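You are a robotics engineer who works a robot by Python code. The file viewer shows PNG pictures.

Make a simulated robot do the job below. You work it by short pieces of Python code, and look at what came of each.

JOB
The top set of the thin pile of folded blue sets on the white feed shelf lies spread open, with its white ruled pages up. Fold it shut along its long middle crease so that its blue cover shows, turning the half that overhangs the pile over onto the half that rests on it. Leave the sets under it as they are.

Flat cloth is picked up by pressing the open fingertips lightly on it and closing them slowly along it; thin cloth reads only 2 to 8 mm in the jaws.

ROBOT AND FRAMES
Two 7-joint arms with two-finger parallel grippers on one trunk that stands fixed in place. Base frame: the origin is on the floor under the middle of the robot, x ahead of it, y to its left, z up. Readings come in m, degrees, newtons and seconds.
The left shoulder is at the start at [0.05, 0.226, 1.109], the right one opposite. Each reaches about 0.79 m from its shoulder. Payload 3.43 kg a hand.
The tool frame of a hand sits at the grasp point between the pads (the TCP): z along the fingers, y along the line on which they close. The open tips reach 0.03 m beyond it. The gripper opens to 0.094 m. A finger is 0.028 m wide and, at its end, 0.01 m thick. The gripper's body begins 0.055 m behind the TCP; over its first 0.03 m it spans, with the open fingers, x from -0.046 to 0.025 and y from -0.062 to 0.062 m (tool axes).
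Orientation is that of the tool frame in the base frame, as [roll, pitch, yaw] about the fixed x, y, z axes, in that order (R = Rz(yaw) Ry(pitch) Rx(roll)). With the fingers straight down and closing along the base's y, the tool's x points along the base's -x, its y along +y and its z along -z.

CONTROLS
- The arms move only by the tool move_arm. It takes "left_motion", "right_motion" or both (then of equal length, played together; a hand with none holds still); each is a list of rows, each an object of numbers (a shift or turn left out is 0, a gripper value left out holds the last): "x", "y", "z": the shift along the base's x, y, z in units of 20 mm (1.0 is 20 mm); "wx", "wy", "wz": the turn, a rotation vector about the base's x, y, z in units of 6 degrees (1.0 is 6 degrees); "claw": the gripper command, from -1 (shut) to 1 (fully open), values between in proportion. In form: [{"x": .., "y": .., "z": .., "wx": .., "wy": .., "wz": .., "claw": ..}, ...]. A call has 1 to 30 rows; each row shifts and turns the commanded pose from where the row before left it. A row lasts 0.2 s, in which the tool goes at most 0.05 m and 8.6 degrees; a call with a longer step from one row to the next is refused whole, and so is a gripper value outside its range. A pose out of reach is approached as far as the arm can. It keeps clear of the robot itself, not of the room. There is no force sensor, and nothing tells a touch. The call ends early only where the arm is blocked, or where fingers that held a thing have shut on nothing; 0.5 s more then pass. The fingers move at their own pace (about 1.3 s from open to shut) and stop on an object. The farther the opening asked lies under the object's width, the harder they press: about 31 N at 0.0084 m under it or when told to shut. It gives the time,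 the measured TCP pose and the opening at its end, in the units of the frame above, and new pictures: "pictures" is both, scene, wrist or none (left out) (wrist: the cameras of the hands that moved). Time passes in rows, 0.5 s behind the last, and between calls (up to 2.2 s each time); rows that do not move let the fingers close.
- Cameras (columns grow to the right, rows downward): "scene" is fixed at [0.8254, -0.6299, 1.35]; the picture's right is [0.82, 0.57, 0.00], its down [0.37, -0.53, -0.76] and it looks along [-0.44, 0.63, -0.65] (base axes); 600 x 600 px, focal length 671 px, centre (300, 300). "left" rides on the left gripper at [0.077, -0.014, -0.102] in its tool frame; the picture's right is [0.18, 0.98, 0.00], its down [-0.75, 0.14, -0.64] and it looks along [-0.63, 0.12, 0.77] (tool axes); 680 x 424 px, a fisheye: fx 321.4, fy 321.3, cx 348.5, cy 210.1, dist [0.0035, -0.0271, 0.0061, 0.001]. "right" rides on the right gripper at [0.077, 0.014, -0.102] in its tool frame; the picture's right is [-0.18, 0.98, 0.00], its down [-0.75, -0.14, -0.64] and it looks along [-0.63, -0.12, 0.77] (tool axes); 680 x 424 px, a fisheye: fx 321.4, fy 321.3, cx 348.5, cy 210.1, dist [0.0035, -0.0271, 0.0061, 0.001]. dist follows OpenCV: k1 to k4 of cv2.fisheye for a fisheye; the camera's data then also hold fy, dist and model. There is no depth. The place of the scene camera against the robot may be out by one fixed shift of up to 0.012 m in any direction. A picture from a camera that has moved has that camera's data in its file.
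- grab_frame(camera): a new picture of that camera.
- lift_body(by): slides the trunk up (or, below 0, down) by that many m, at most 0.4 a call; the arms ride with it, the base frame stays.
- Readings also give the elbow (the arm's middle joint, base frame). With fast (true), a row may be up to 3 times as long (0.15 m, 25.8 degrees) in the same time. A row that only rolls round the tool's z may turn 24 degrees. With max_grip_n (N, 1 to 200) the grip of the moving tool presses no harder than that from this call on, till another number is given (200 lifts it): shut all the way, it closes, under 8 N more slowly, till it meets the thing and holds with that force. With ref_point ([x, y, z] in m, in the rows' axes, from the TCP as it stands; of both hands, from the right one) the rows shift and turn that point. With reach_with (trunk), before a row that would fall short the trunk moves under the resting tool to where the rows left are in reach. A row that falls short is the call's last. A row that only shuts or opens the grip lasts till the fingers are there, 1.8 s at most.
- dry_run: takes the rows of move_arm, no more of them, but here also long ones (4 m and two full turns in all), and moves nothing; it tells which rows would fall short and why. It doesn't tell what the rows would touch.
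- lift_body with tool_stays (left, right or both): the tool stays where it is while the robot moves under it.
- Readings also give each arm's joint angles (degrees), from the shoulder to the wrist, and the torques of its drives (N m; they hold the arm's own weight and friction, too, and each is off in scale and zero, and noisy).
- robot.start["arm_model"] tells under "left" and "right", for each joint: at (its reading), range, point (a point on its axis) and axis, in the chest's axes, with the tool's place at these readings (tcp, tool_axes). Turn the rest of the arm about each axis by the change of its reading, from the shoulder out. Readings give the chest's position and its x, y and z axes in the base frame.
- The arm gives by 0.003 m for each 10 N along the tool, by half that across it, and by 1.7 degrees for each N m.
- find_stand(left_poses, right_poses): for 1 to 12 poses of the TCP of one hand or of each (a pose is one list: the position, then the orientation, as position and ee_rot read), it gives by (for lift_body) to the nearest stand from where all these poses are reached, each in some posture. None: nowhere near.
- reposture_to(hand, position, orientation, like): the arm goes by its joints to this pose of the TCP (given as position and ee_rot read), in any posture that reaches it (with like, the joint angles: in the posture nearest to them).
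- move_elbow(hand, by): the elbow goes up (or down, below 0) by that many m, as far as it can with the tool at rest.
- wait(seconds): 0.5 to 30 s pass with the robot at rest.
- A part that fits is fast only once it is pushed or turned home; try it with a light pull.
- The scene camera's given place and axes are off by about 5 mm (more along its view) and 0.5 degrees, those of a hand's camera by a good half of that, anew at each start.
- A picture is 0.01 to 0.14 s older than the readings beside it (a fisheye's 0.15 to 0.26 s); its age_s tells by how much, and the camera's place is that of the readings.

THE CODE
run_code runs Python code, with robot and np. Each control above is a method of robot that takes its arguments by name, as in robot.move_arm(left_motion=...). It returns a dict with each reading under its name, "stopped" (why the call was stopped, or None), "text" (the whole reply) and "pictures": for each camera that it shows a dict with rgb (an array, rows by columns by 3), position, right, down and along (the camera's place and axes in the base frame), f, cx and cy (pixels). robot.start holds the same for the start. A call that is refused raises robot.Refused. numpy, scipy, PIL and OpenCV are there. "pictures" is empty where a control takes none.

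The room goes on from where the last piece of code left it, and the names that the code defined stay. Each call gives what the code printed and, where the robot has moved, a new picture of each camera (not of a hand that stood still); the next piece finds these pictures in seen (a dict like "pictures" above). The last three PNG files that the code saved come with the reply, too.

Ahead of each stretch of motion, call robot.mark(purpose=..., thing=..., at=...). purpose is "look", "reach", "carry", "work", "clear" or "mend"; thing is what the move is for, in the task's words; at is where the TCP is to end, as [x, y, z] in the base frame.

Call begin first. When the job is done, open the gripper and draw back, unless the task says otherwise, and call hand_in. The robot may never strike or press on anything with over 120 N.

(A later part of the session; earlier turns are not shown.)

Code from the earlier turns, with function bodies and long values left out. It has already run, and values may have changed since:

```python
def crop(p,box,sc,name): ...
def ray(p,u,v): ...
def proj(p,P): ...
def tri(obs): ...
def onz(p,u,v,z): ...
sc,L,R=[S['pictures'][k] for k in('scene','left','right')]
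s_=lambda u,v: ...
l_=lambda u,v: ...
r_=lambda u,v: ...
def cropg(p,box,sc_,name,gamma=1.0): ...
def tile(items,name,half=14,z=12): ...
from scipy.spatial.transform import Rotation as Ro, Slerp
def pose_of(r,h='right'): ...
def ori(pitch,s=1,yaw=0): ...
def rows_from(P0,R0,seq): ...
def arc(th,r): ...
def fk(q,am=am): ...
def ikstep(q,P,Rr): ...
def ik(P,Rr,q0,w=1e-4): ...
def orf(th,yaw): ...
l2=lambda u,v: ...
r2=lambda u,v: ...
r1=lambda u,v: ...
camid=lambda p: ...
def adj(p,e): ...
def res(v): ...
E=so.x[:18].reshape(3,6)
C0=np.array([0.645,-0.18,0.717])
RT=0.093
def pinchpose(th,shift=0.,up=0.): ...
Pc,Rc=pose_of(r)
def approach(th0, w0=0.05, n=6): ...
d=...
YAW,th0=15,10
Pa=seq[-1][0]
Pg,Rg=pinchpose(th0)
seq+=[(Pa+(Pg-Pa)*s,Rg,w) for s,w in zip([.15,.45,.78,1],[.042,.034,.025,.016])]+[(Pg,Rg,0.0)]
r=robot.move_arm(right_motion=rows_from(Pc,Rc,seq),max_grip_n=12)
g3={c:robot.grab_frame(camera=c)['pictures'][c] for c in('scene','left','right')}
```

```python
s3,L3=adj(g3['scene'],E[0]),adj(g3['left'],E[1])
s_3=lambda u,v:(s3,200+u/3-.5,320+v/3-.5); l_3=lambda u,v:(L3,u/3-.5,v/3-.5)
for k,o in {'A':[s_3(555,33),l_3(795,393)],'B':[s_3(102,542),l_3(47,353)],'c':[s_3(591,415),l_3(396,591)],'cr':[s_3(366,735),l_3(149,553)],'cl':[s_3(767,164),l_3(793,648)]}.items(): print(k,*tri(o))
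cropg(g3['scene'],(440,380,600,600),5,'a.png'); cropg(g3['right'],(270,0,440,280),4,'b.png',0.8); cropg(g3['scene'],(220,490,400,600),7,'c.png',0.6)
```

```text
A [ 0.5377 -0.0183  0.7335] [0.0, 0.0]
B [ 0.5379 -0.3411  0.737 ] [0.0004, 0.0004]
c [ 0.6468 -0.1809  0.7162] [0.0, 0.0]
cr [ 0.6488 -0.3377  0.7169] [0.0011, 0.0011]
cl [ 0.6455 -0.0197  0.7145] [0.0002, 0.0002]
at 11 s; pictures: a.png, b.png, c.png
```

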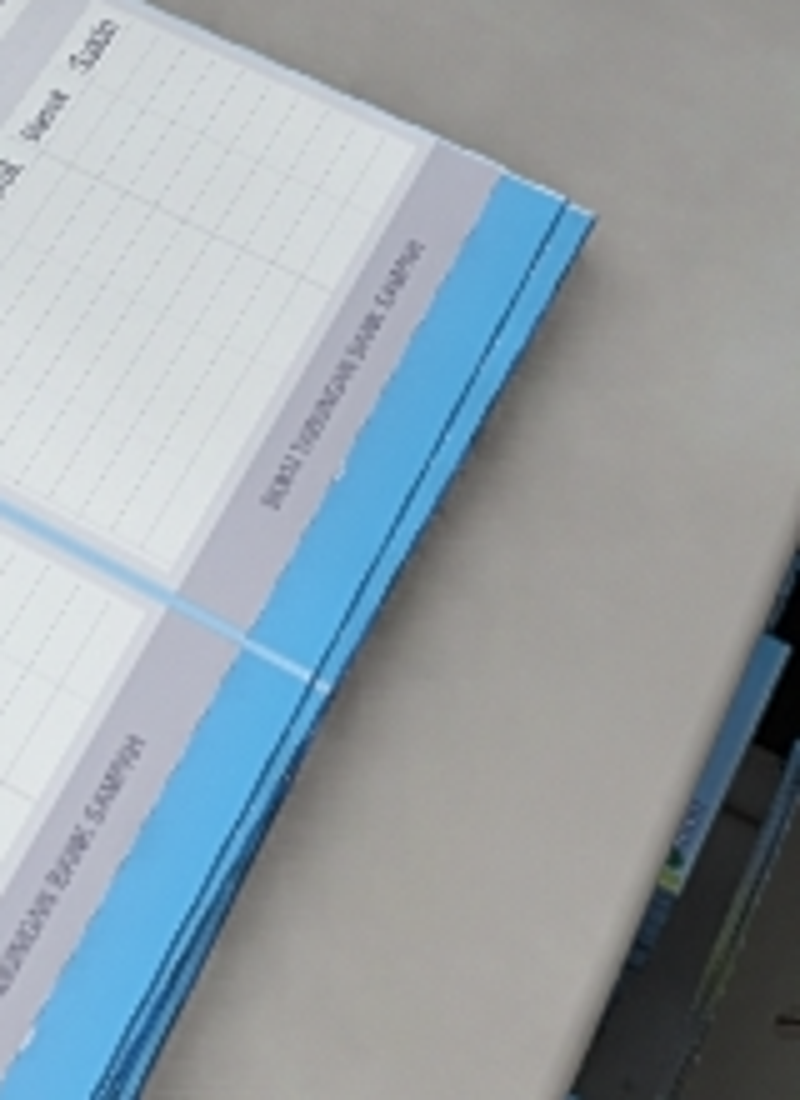

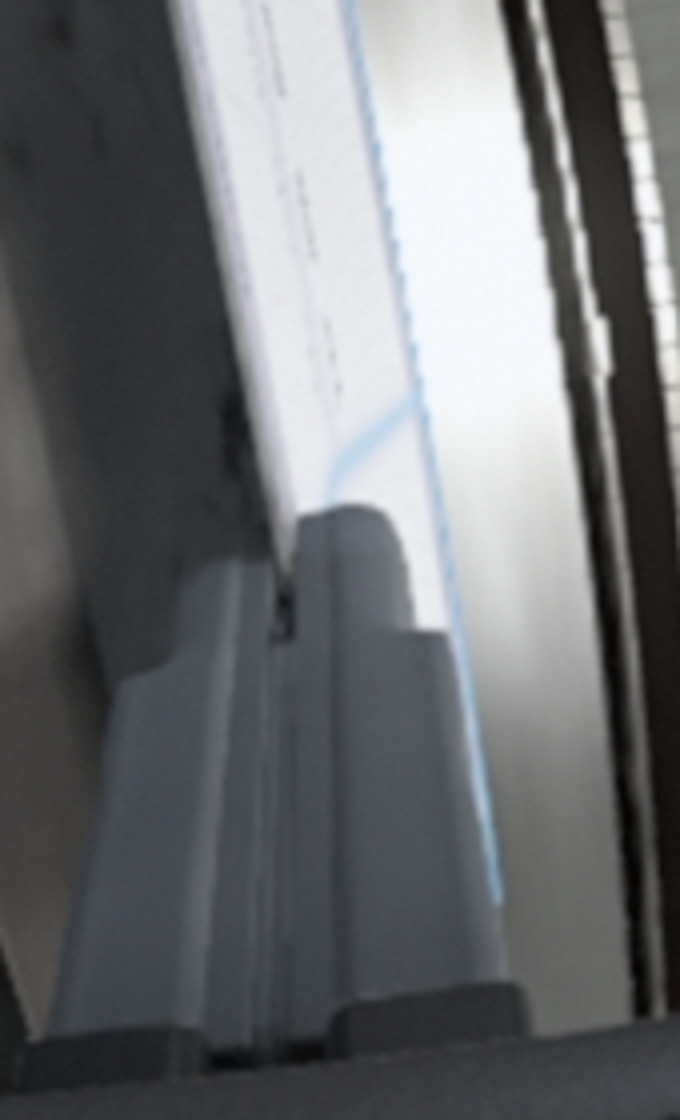

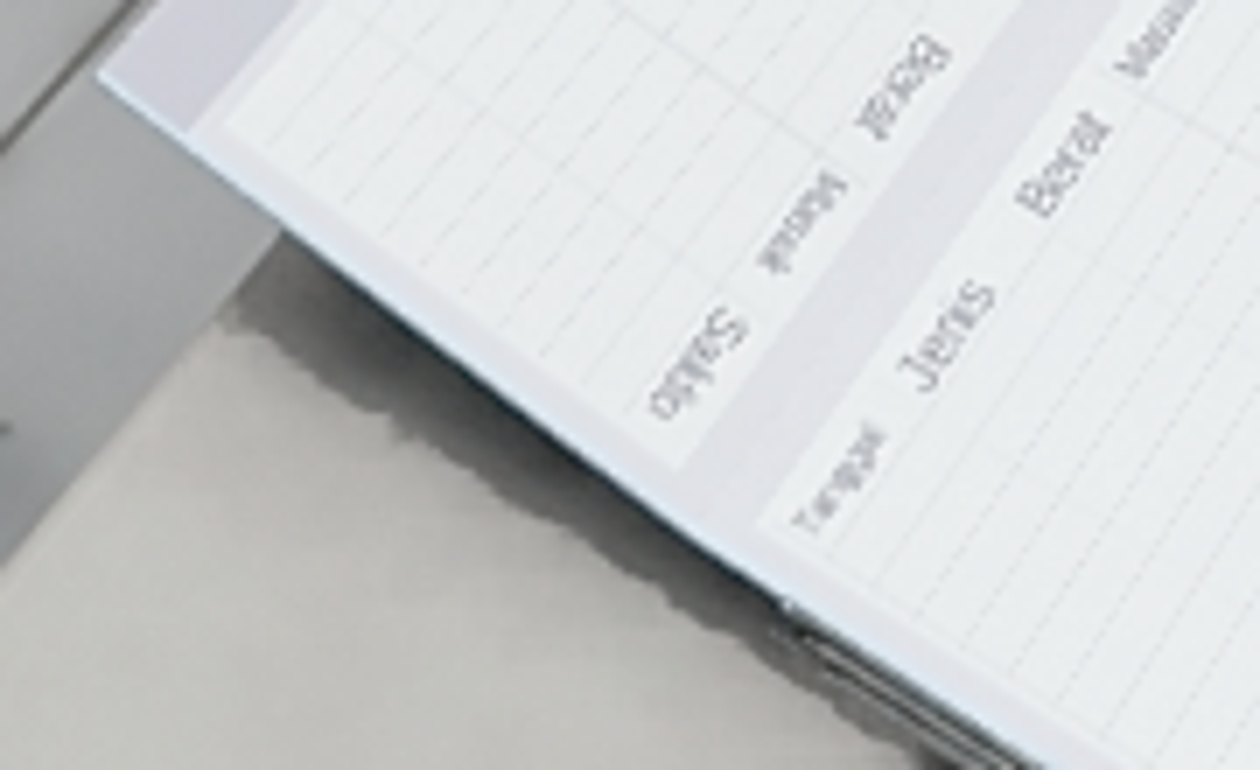

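```python
Cc=np.array([0.6465,0,0.716])
Pc=np.array([0.5248,-0.190,0.7383]); Rc=Rg
steps=np.array([2,4.5,6.5,7,7,7,7,7,7,7,6,4.]); angs=np.cumsum(steps); print(angs[-1])
seq=[]
for a in angs:
    Q=Ro.from_euler('y',a,degrees=True)
    seq.append((Cc+Q.apply(Pc-Cc)+[0.013*a/angs[-1],0,0],Q*Rc))
rows=rows_from(Pc,Rc,seq)
d=robot.dry_run(right_motion=rows); print(d['text'])
if 'fall short' not in d['text']:
    robot.mark(purpose='work',thing='fold the overhanging half of the top set over',at=seq[-1][0].tolist())
    r=robot.move_arm(right_motion=rows); print(r['text']); Pcmd,Rcmd=seq[-1]; print(Pcmd,Rcmd.as_euler('xyz',degrees=True))
    g4={c:robot.grab_frame(camera=c)['pictures'][c] for c in('scene','left','right')}
    cropg(g4['scene'],(200,280,600,600),3,'a.png'); cropg(g4['left'],(0,0,320,280),3,'b.png')
```

```text
72.0
every row is in reach
time: 14.2
left_position: [0.4897, 0.0406, 0.8616]
left_ee_rot: [179.9, 0.1, -179.9]
left_gripper_width: 0.0942
left_joint angles: [84.0, 15.6, -73.3, 81.3, 81.8, -103.9, 64.0]
left_joint torques: [10.8, -0.51, 4.61, 1.93, -0.11, 0.14, 0.2]
left_elbow: [0.3454, 0.2888, 0.9833]
right_position: [0.6412, -0.1877, 0.837]
right_ee_rot: [172.1, -14.7, 91.9]
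right_gripper_width: 0.0
right_joint angles: [68.7, -0.5, 4.3, 45.7, 11.3, -106.7, 91.7]
right_joint torques: [14.99, 0.82, 0.3, 5.87, 0.25, 0.29, 0.05]
right_elbow: [0.3387, -0.2228, 0.9186]
right joints allow a turn about the tool's z of: [90.0, -280.0]
trunk travel left (down, up): [-0.037, 0.23]
chest position: [-0.0001, -0.0004, 1.009]
chest axes: [[1.0, 0.0, 0.0001], [0.0, 1.0, 0.0], [-0.0001, 0.0, 1.0]]
[ 0.6431 -0.19    0.8386] [171.7216 -14.8506  92.1356]
at 14 s; pictures: scene, right, a.png, b.png
```

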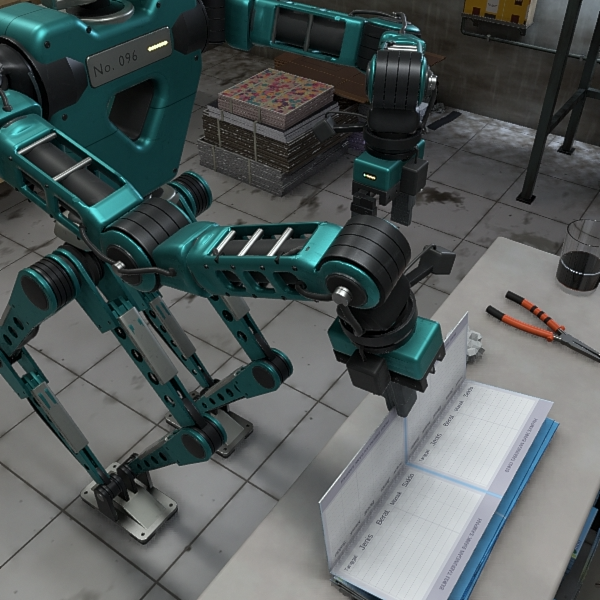

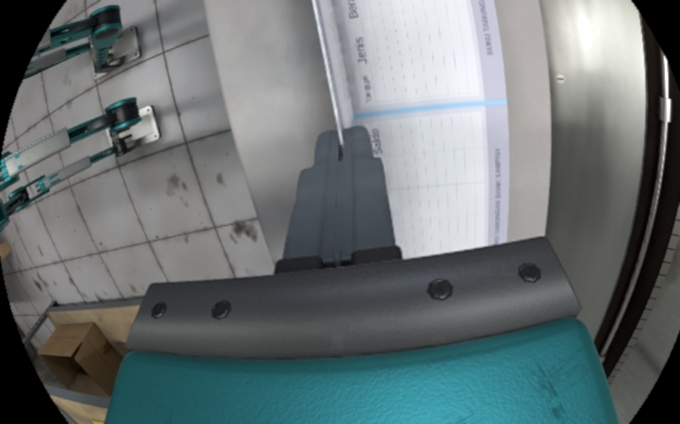

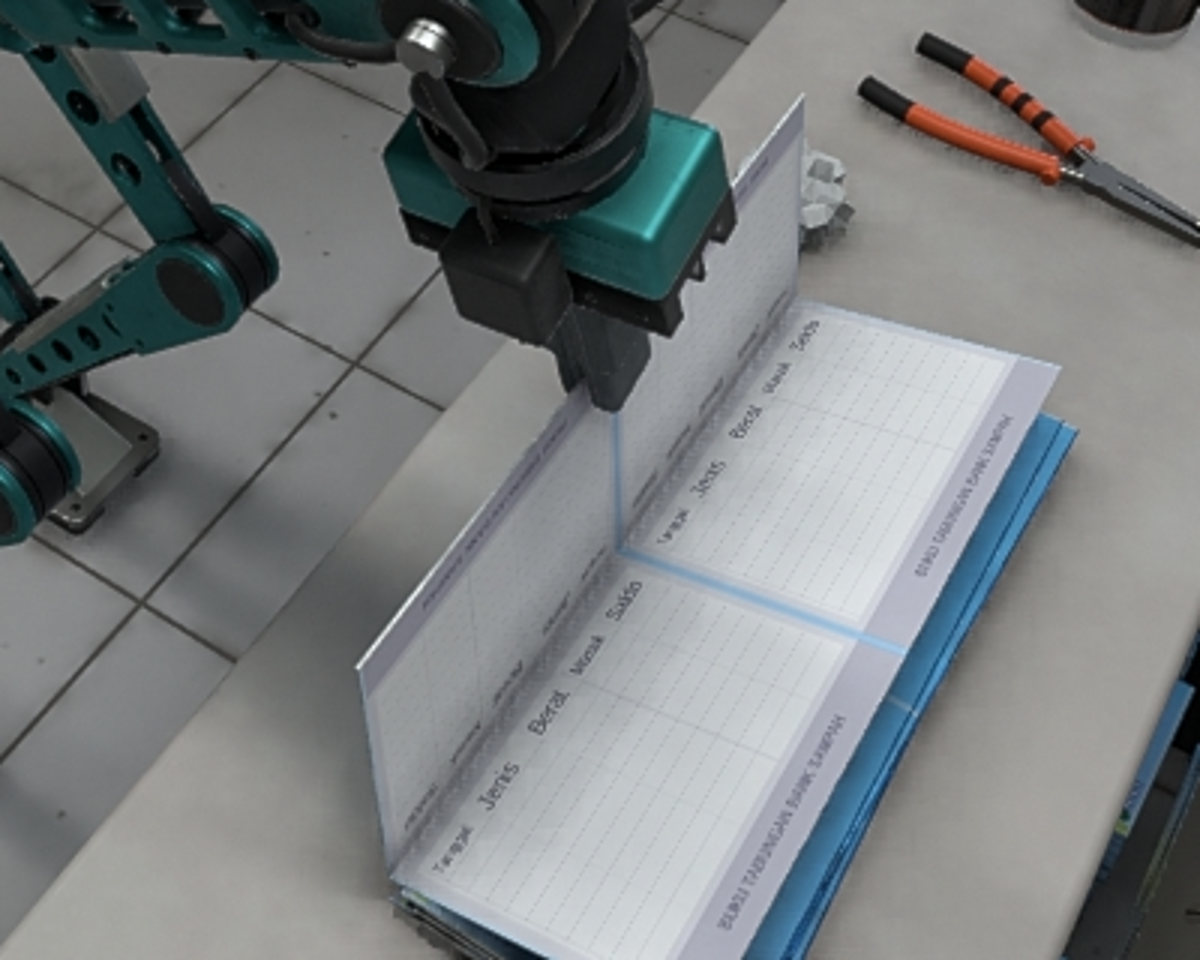

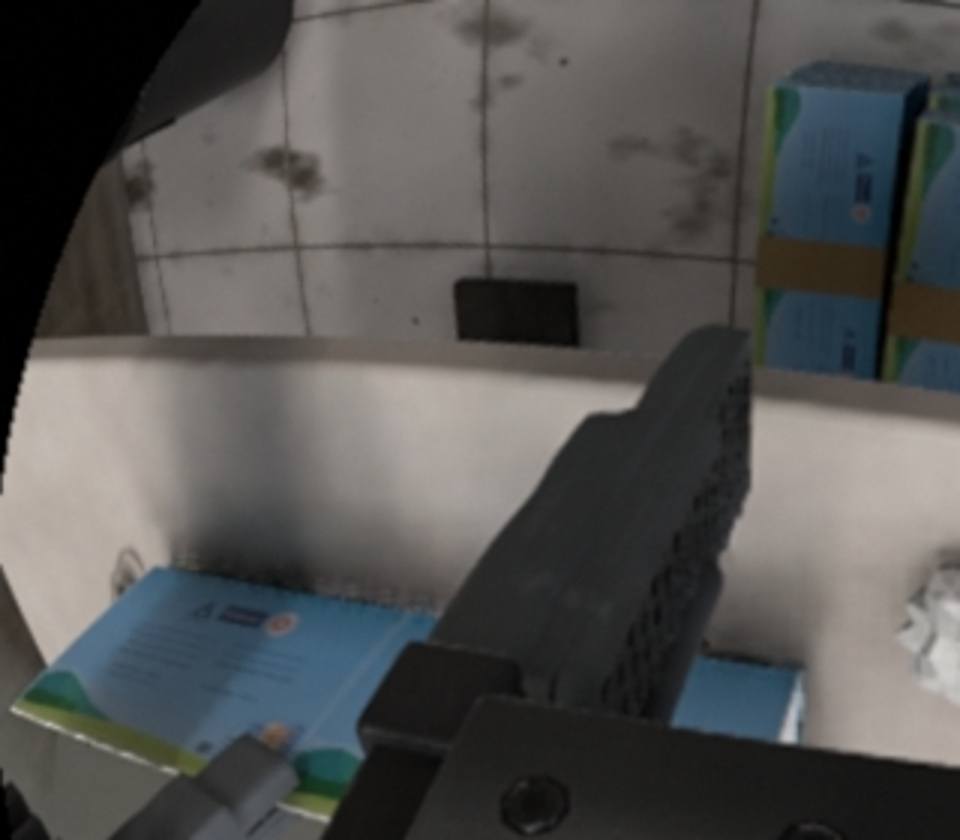

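```python
s4,L4,R4=adj(g4['scene'],E[0]),adj(g4['left'],E[1]),adj(g4['right'],E[2])
s_4=lambda u,v:(s4,200+u/3-.5,280+v/3-.5); l_4=lambda u,v:(L4,u/3-.5,v/3-.5)
for k,o in {'B':[s_4(357,668),l_4(11,709)],'cr':[s_4(392,878),l_4(156,567)],'cl':[s_4(799,295),l_4(800,671)],'fm':[s_4(907,650),(R4,506.5,101.5)],'c':[s_4(621,550),(R4,353,118)]}.items(): print(k,*tri(o))
def ony(p,u,v,y):
    o,d=ray(p,u,v);return o+d*(y-o[1])/d[1]
print('C',ony(*s_4(1062,366),-0.018),'A',ony(*s_4(804,93),-0.018))
cropg(g4['scene'],(300,520,420,600),10,'a.png',0.7); cropg(g4['right'],(280,0,560,260),4,'b.png')
```

```text
B [ 0.6437 -0.3391  0.8242] [0.001, 0.001]
cr [ 0.6591 -0.3389  0.7148] [0.0004, 0.0004]
cl [ 0.6587 -0.0168  0.7126] [0.0007, 0.0007]
fm [ 0.768  -0.1799  0.7433] [0.0002, 0.0002]
c [ 0.6574 -0.1799  0.7145] [0.0018, 0.0018]
C [ 0.7684 -0.018   0.7401] A [ 0.6432 -0.018   0.8222]
at 14 s; pictures: a.png, b.png
```

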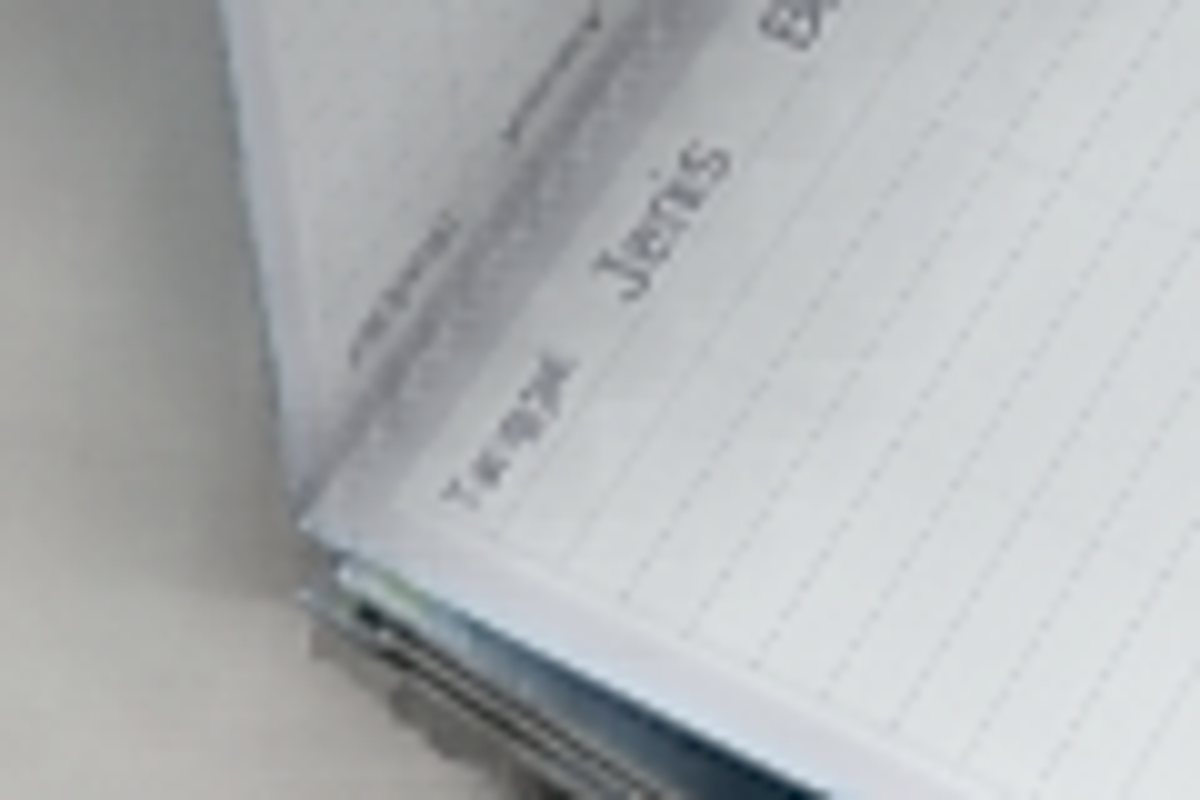

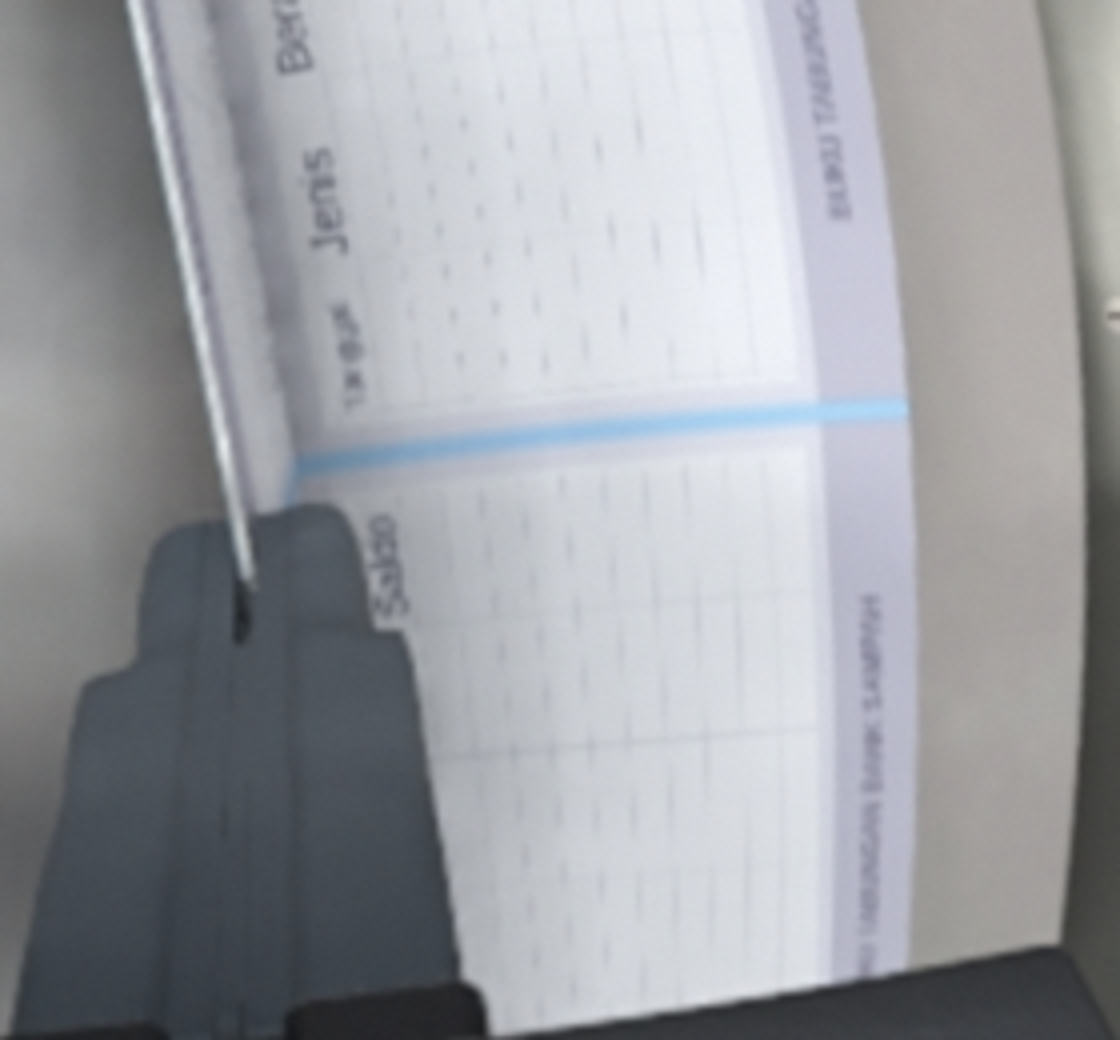

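```python
Pc,Rc=pose_of(r); Rc=Rcmd
C1=np.array([0.6585,-0.18,0.714]); C2=np.array([0.6625,-0.18,0.716])
seq=[]
for a,sh in[(0.5,[0.001,0,0.002]),(1.5,[0.004,0,0.003])]:
    Q=Ro.from_euler('y',a,degrees=True); seq.append((C1+Q.apply(Pc-C1)+sh,Q*Rc,None))
def pushpose(th,rad,p,yaw,w,C=C2):
    a=np.radians(th); Rr=orf(p,yaw)
    return C+rad*np.array([-np.cos(a),0,np.sin(a)])-Rr.apply([0,-w/2,.03]),Rr,w
for it in[(83.5,.095,83,15,.013),(87,.094,81.5,14,.013),(92,.093,79,12.5,.017),(99,.092,76,11,.017),(107,.091,72,9,.022),(115,.090,68,7,.022),(123,.089,64,4.5,.028),(130,.088,60.5,2,.034),(134,.088,58,0,.034)]:
    seq.append(pushpose(*it))
for s in seq: print(s[0],np.linalg.norm(s[0]-s[1].apply([0,0,.19])-[.05,-.226,1.009]).round(3))
rows=rows_from(Pc,Rc,seq)
d=robot.dry_run(right_motion=rows); print(d['text'])
if 'fall short' not in d['text']:
    robot.mark(purpose='work',thing='fold the overhanging half of the top set over',at=seq[-1][0].tolist())
    r=robot.move_arm(right_motion=rows); print(r['text']); Pcmd,Rcmd=seq[-1][:2]; print(Pcmd,Rcmd.as_euler('xyz',degrees=True))
    g5={c:robot.grab_frame(camera=c)['pictures'][c] for c in('scene','left','right')}
    cropg(g5['scene'],(200,280,600,600),3,'a.png'); cropg(g5['left'],(0,0,320,280),3,'b.png')
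```

```text
[ 0.6433 -0.1877  0.8391] 0.57
[ 0.6484 -0.1877  0.8404] 0.578
[ 0.6547 -0.1878  0.8399] 0.583
[ 0.6597 -0.1873  0.8396] 0.583
[ 0.6685 -0.1865  0.8393] 0.583
[ 0.678  -0.1857  0.8375] 0.583
[ 0.6904 -0.1847  0.8346] 0.583
[ 0.6996 -0.1837  0.8293] 0.579
[ 0.7104 -0.1824  0.8237] 0.578
[ 0.7191 -0.181   0.8179] 0.577
[ 0.7221 -0.18    0.8138] 0.574
every row is in reach
time: 17.1
left_position: [0.4897, 0.0406, 0.8616]
left_ee_rot: [179.9, 0.1, -179.9]
left_gripper_width: 0.0942
left_joint angles: [84.0, 15.6, -73.3, 81.3, 81.8, -103.9, 64.0]
left_joint torques: [10.86, -0.23, 4.55, 2.25, -0.14, 0.16, 0.22]
left_elbow: [0.3454, 0.2888, 0.9833]
right_position: [0.7227, -0.1812, 0.8146]
right_ee_rot: [147.9, 0.0, 89.8]
right_gripper_width: 0.0338
right_joint angles: [66.9, -3.2, -4.6, 40.2, -0.1, -75.2, 95.7]
right_joint torques: [15.47, -0.62, 0.2, 6.33, 0.05, 0.5, 0.07]
right_elbow: [0.3376, -0.2067, 0.9042]
right joints allow a turn about the tool's z of: [80.0, -290.0]
trunk travel left (down, up): [-0.037, 0.23]
chest position: [-0.0, -0.0004, 1.0091]
chest axes: [[1.0, 0.0, 0.0], [0.0, 1.0, 0.0], [0.0, 0.0, 1.0]]
[ 0.7221 -0.18    0.8138] [148.   0.  90.]
at 17 s; pictures: scene, right, a.png, b.png
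```

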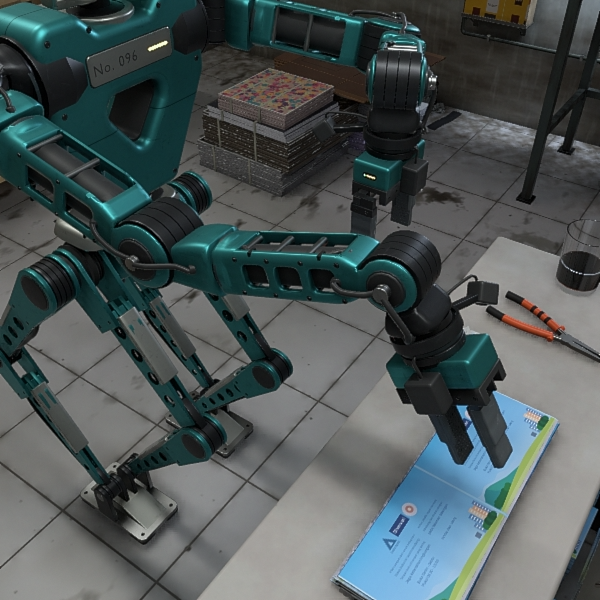

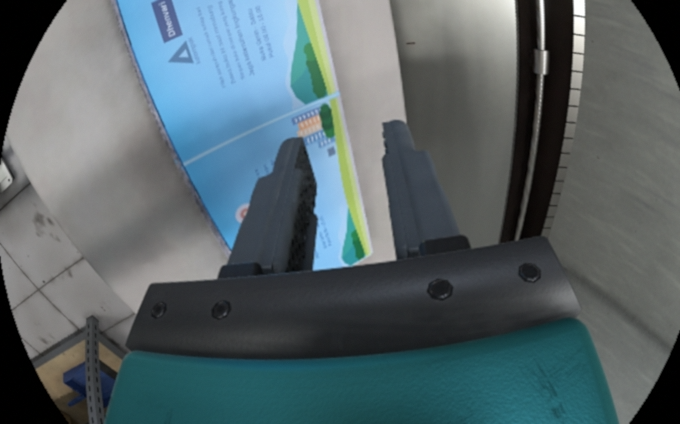

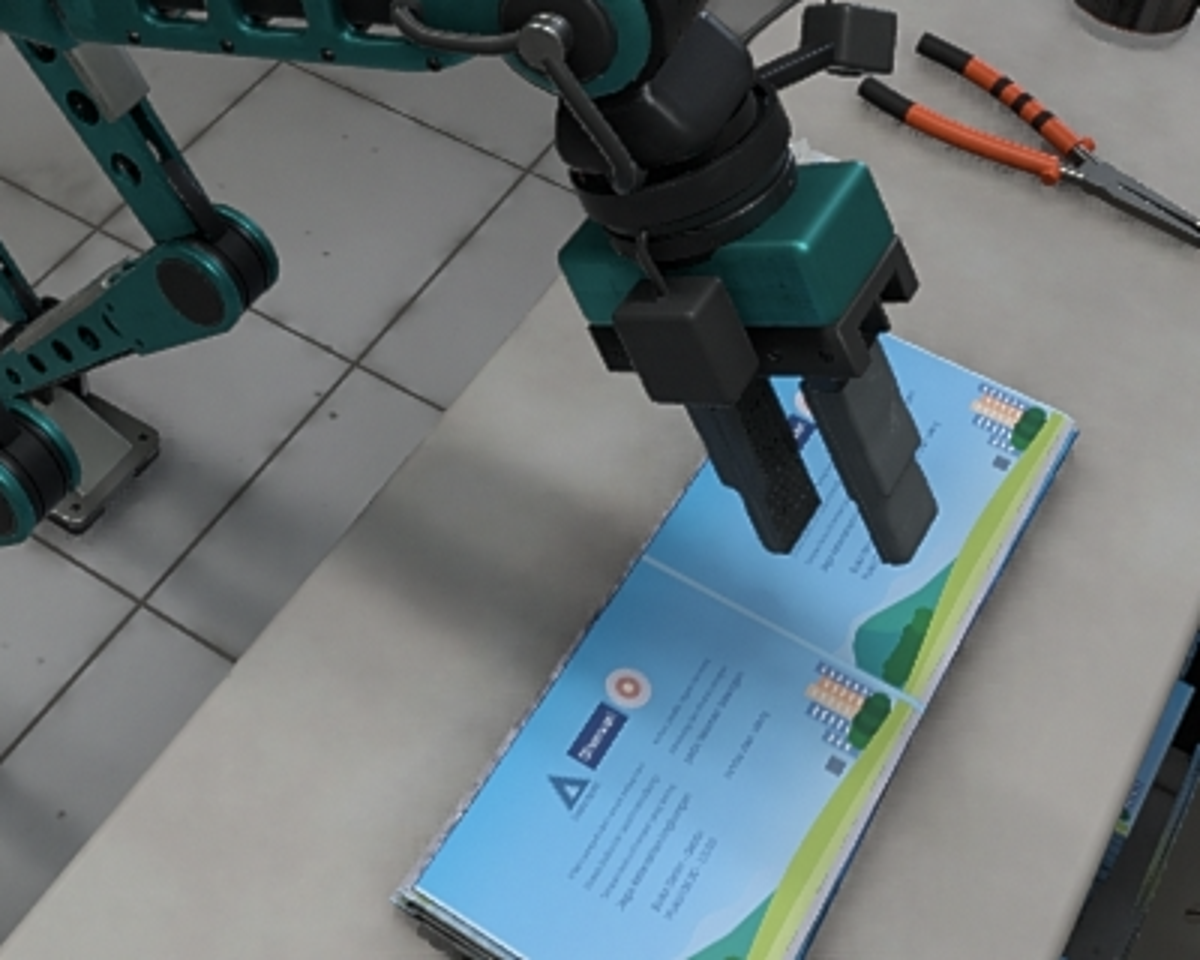

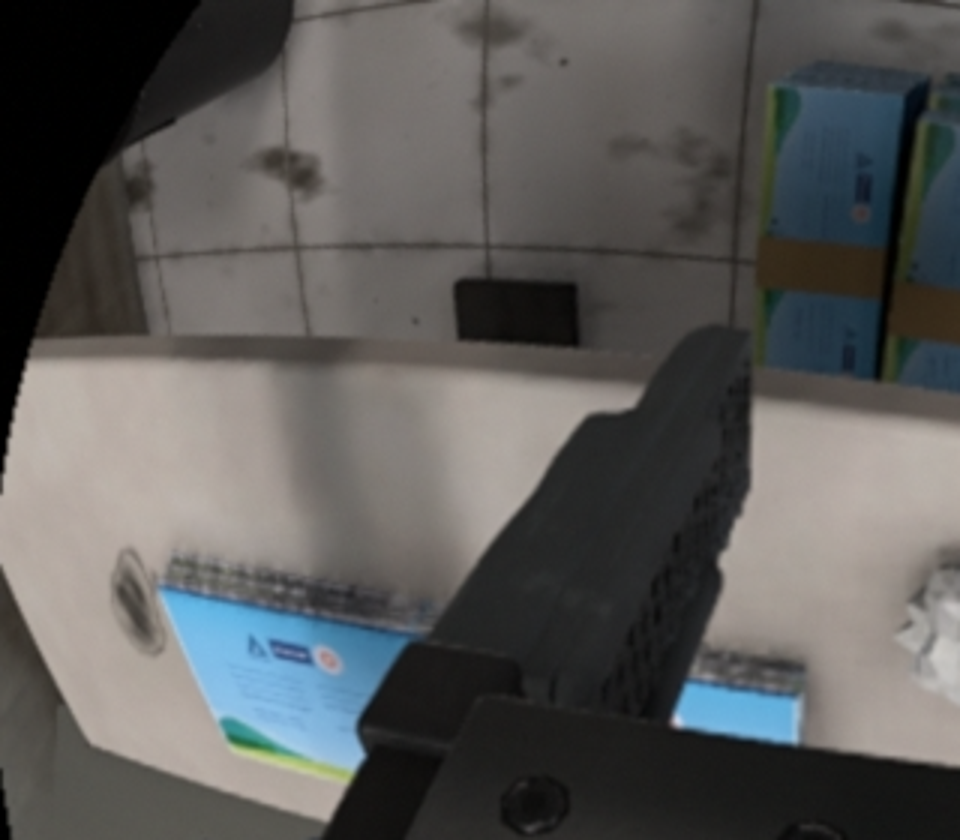

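```python
g5={c:robot.grab_frame(camera=c)['pictures'][c] for c in('scene','left','right')}
s5,L5,R5=adj(g5['scene'],E[0]),adj(g5['left'],E[1]),adj(g5['right'],E[2])
s_5=lambda u,v:(s5,200+u/3-.5,280+v/3-.5); l_5=lambda u,v:(L5,u/3-.5,v/3-.5)
for k,o in {'crease right':[s_5(414,887),l_5(160,587)],'crease mid':[s_5(643,557),(R5,183.5,163.5)],'free mid':[s_5(916,703),(R5,337,95)],'free right':[l_5(232,752),(R5,370,254)]}.items(): print(k,*tri(o))
cropg(g5['scene'],(480,390,580,530),8,'a.png'); cropg(g5['scene'],(300,520,420,600),10,'b.png',0.7); cropg(g5['right'],(260,0,420,280),4,'c.png')
```

```text
crease right [ 0.6679 -0.3383  0.7176] [0.001, 0.001]
crease mid [ 0.6656 -0.1773  0.7144] [0.0018, 0.0018]
free mid [ 0.7759 -0.178   0.7149] [0.0006, 0.0006]
free right [ 0.7689 -0.328   0.7251] [0.0006, 0.0006]
at 17 s; pictures: a.png, b.png, c.png
```

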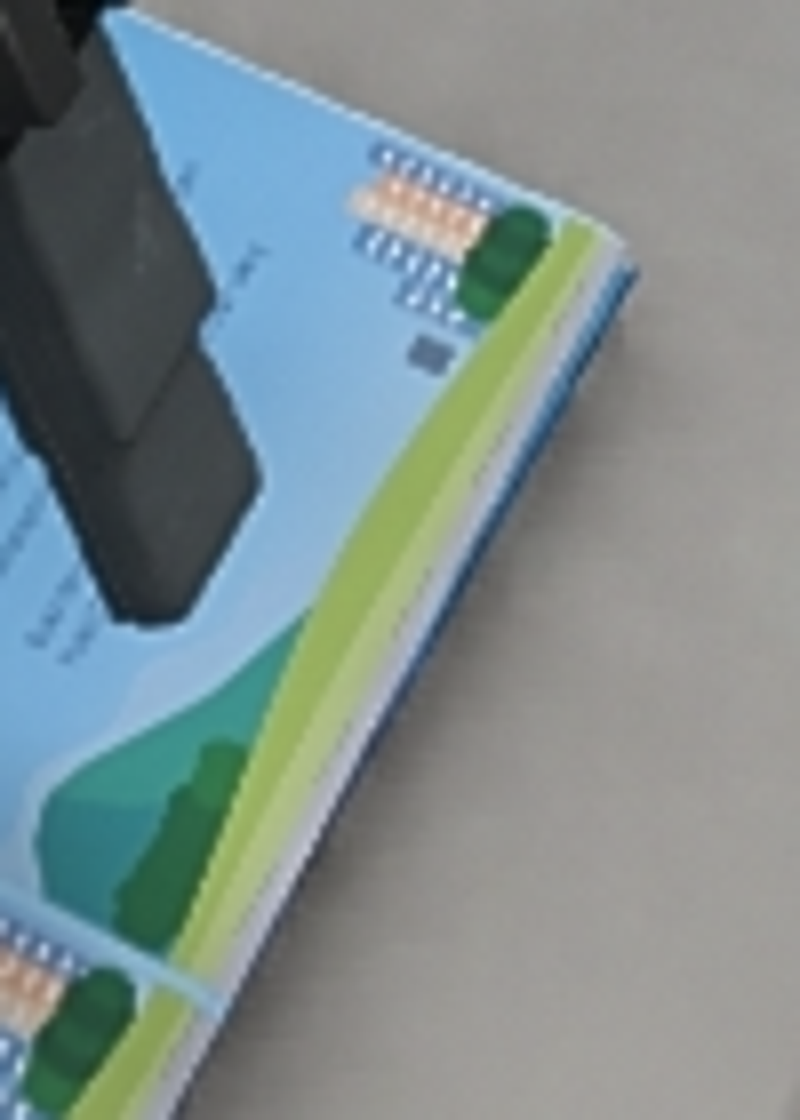

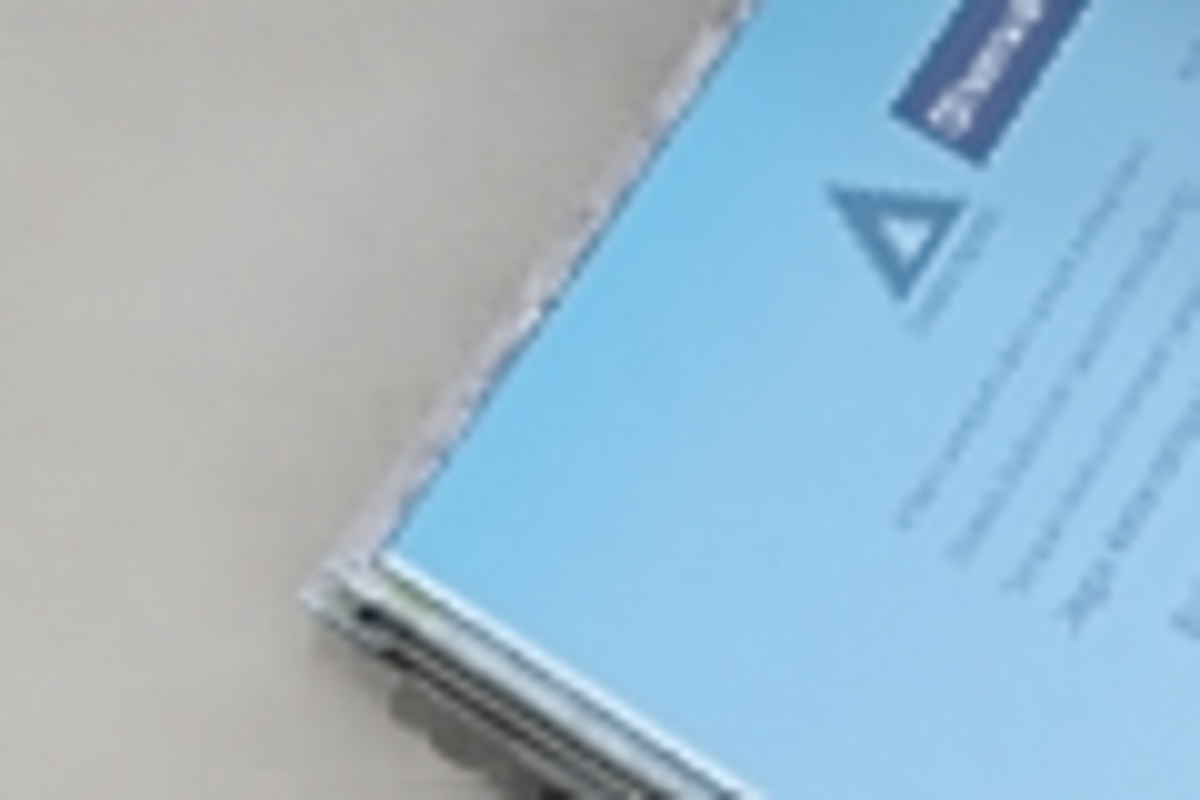

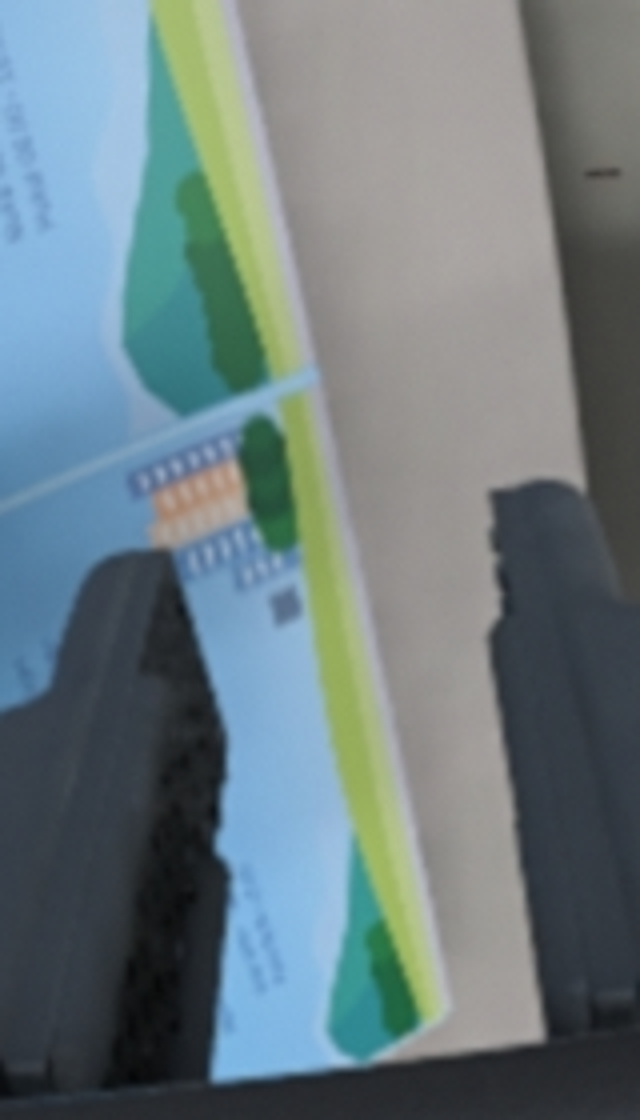

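```python
Pc,Rc=pose_of(r); Pe=np.array([0.54,-0.23,0.88])
seq=[(Pc+(Pe-Pc)*s,Rc,0.094) for s in[.07,.22,.41,.6,.79,.93,1]]
rows=rows_from(Pc,Rc,seq)
d=robot.dry_run(right_motion=rows); print(d['text'])
if 'fall short' not in d['text']:
    robot.mark(purpose='clear',thing='folded top set',at=Pe.tolist())
    r=robot.move_arm(right_motion=rows); print(r['text'])
    g6=robot.grab_frame(camera='scene')['pictures']['scene']
    crop(np.hstack([sc['rgb'][200:,300:],g6['rgb'][200:,300:]]),(0,0,600,400),2.3,'a.png')
```

```text
every row is in reach
time: 19.2
left_position: [0.4896, 0.0406, 0.8617]
left_ee_rot: [179.9, 0.1, -179.9]
left_gripper_width: 0.0942
left_joint angles: [84.0, 15.6, -73.3, 81.3, 81.8, -103.9, 64.0]
left_joint torques: [11.15, -0.48, 4.52, 2.0, -0.16, 0.16, 0.21]
left_elbow: [0.3454, 0.2888, 0.9833]
right_position: [0.5411, -0.2294, 0.878]
right_ee_rot: [148.0, 0.0, 89.5]
right_gripper_width: 0.0939
right_joint angles: [44.2, 15.5, -11.9, 106.0, 18.7, -114.1, 107.0]
right_joint torques: [11.66, 1.45, 2.66, 3.54, -0.01, 0.51, 0.02]
right_elbow: [0.2709, -0.3011, 0.8139]
right joints allow a turn about the tool's z of: [70.0, -310.0]
trunk travel left (down, up): [-0.037, 0.23]
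chest position: [-0.0001, -0.0005, 1.0092]
chest axes: [[1.0, 0.0, 0.0001], [0.0, 1.0, 0.0002], [-0.0001, -0.0002, 1.0]]
at 19 s; pictures: scene, right, a.png
```

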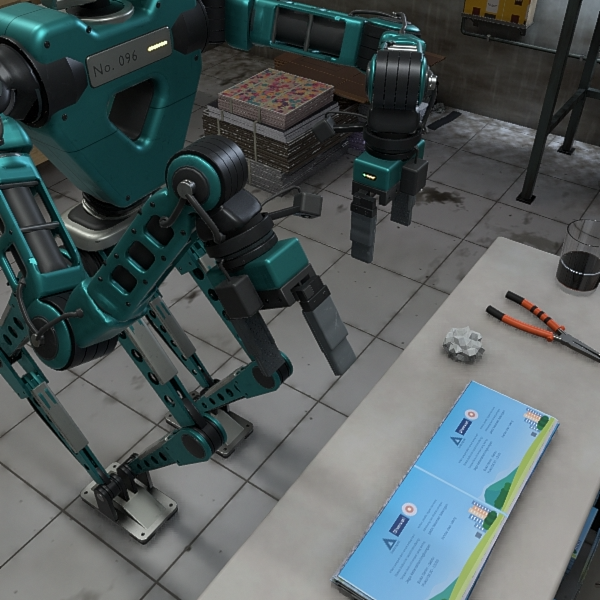

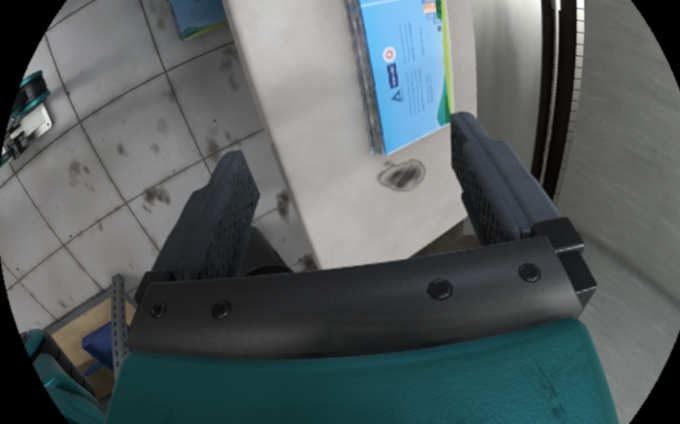

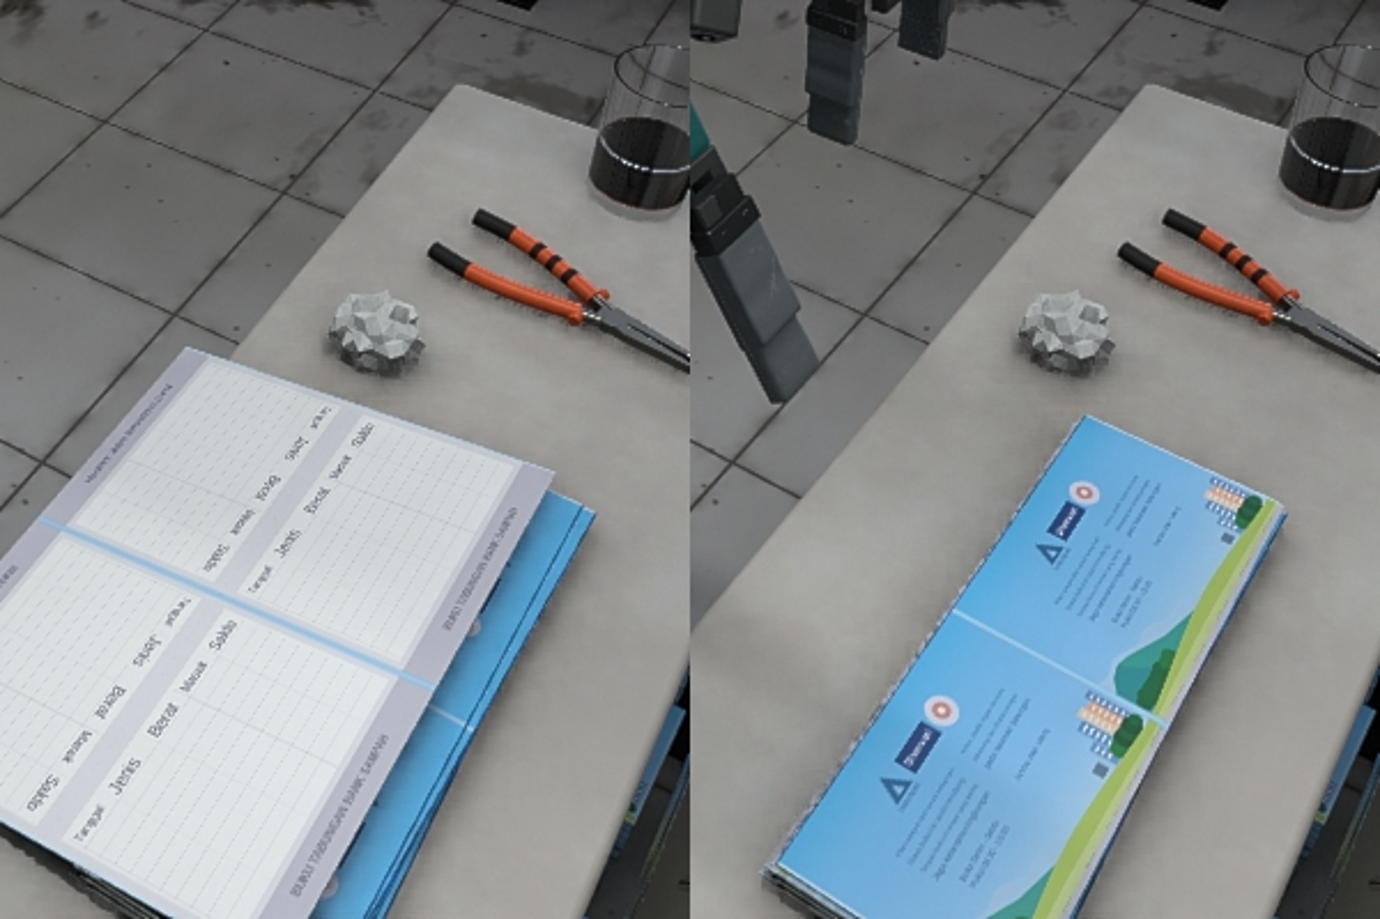

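Request:
hand_in()

```text
Handed in.
```

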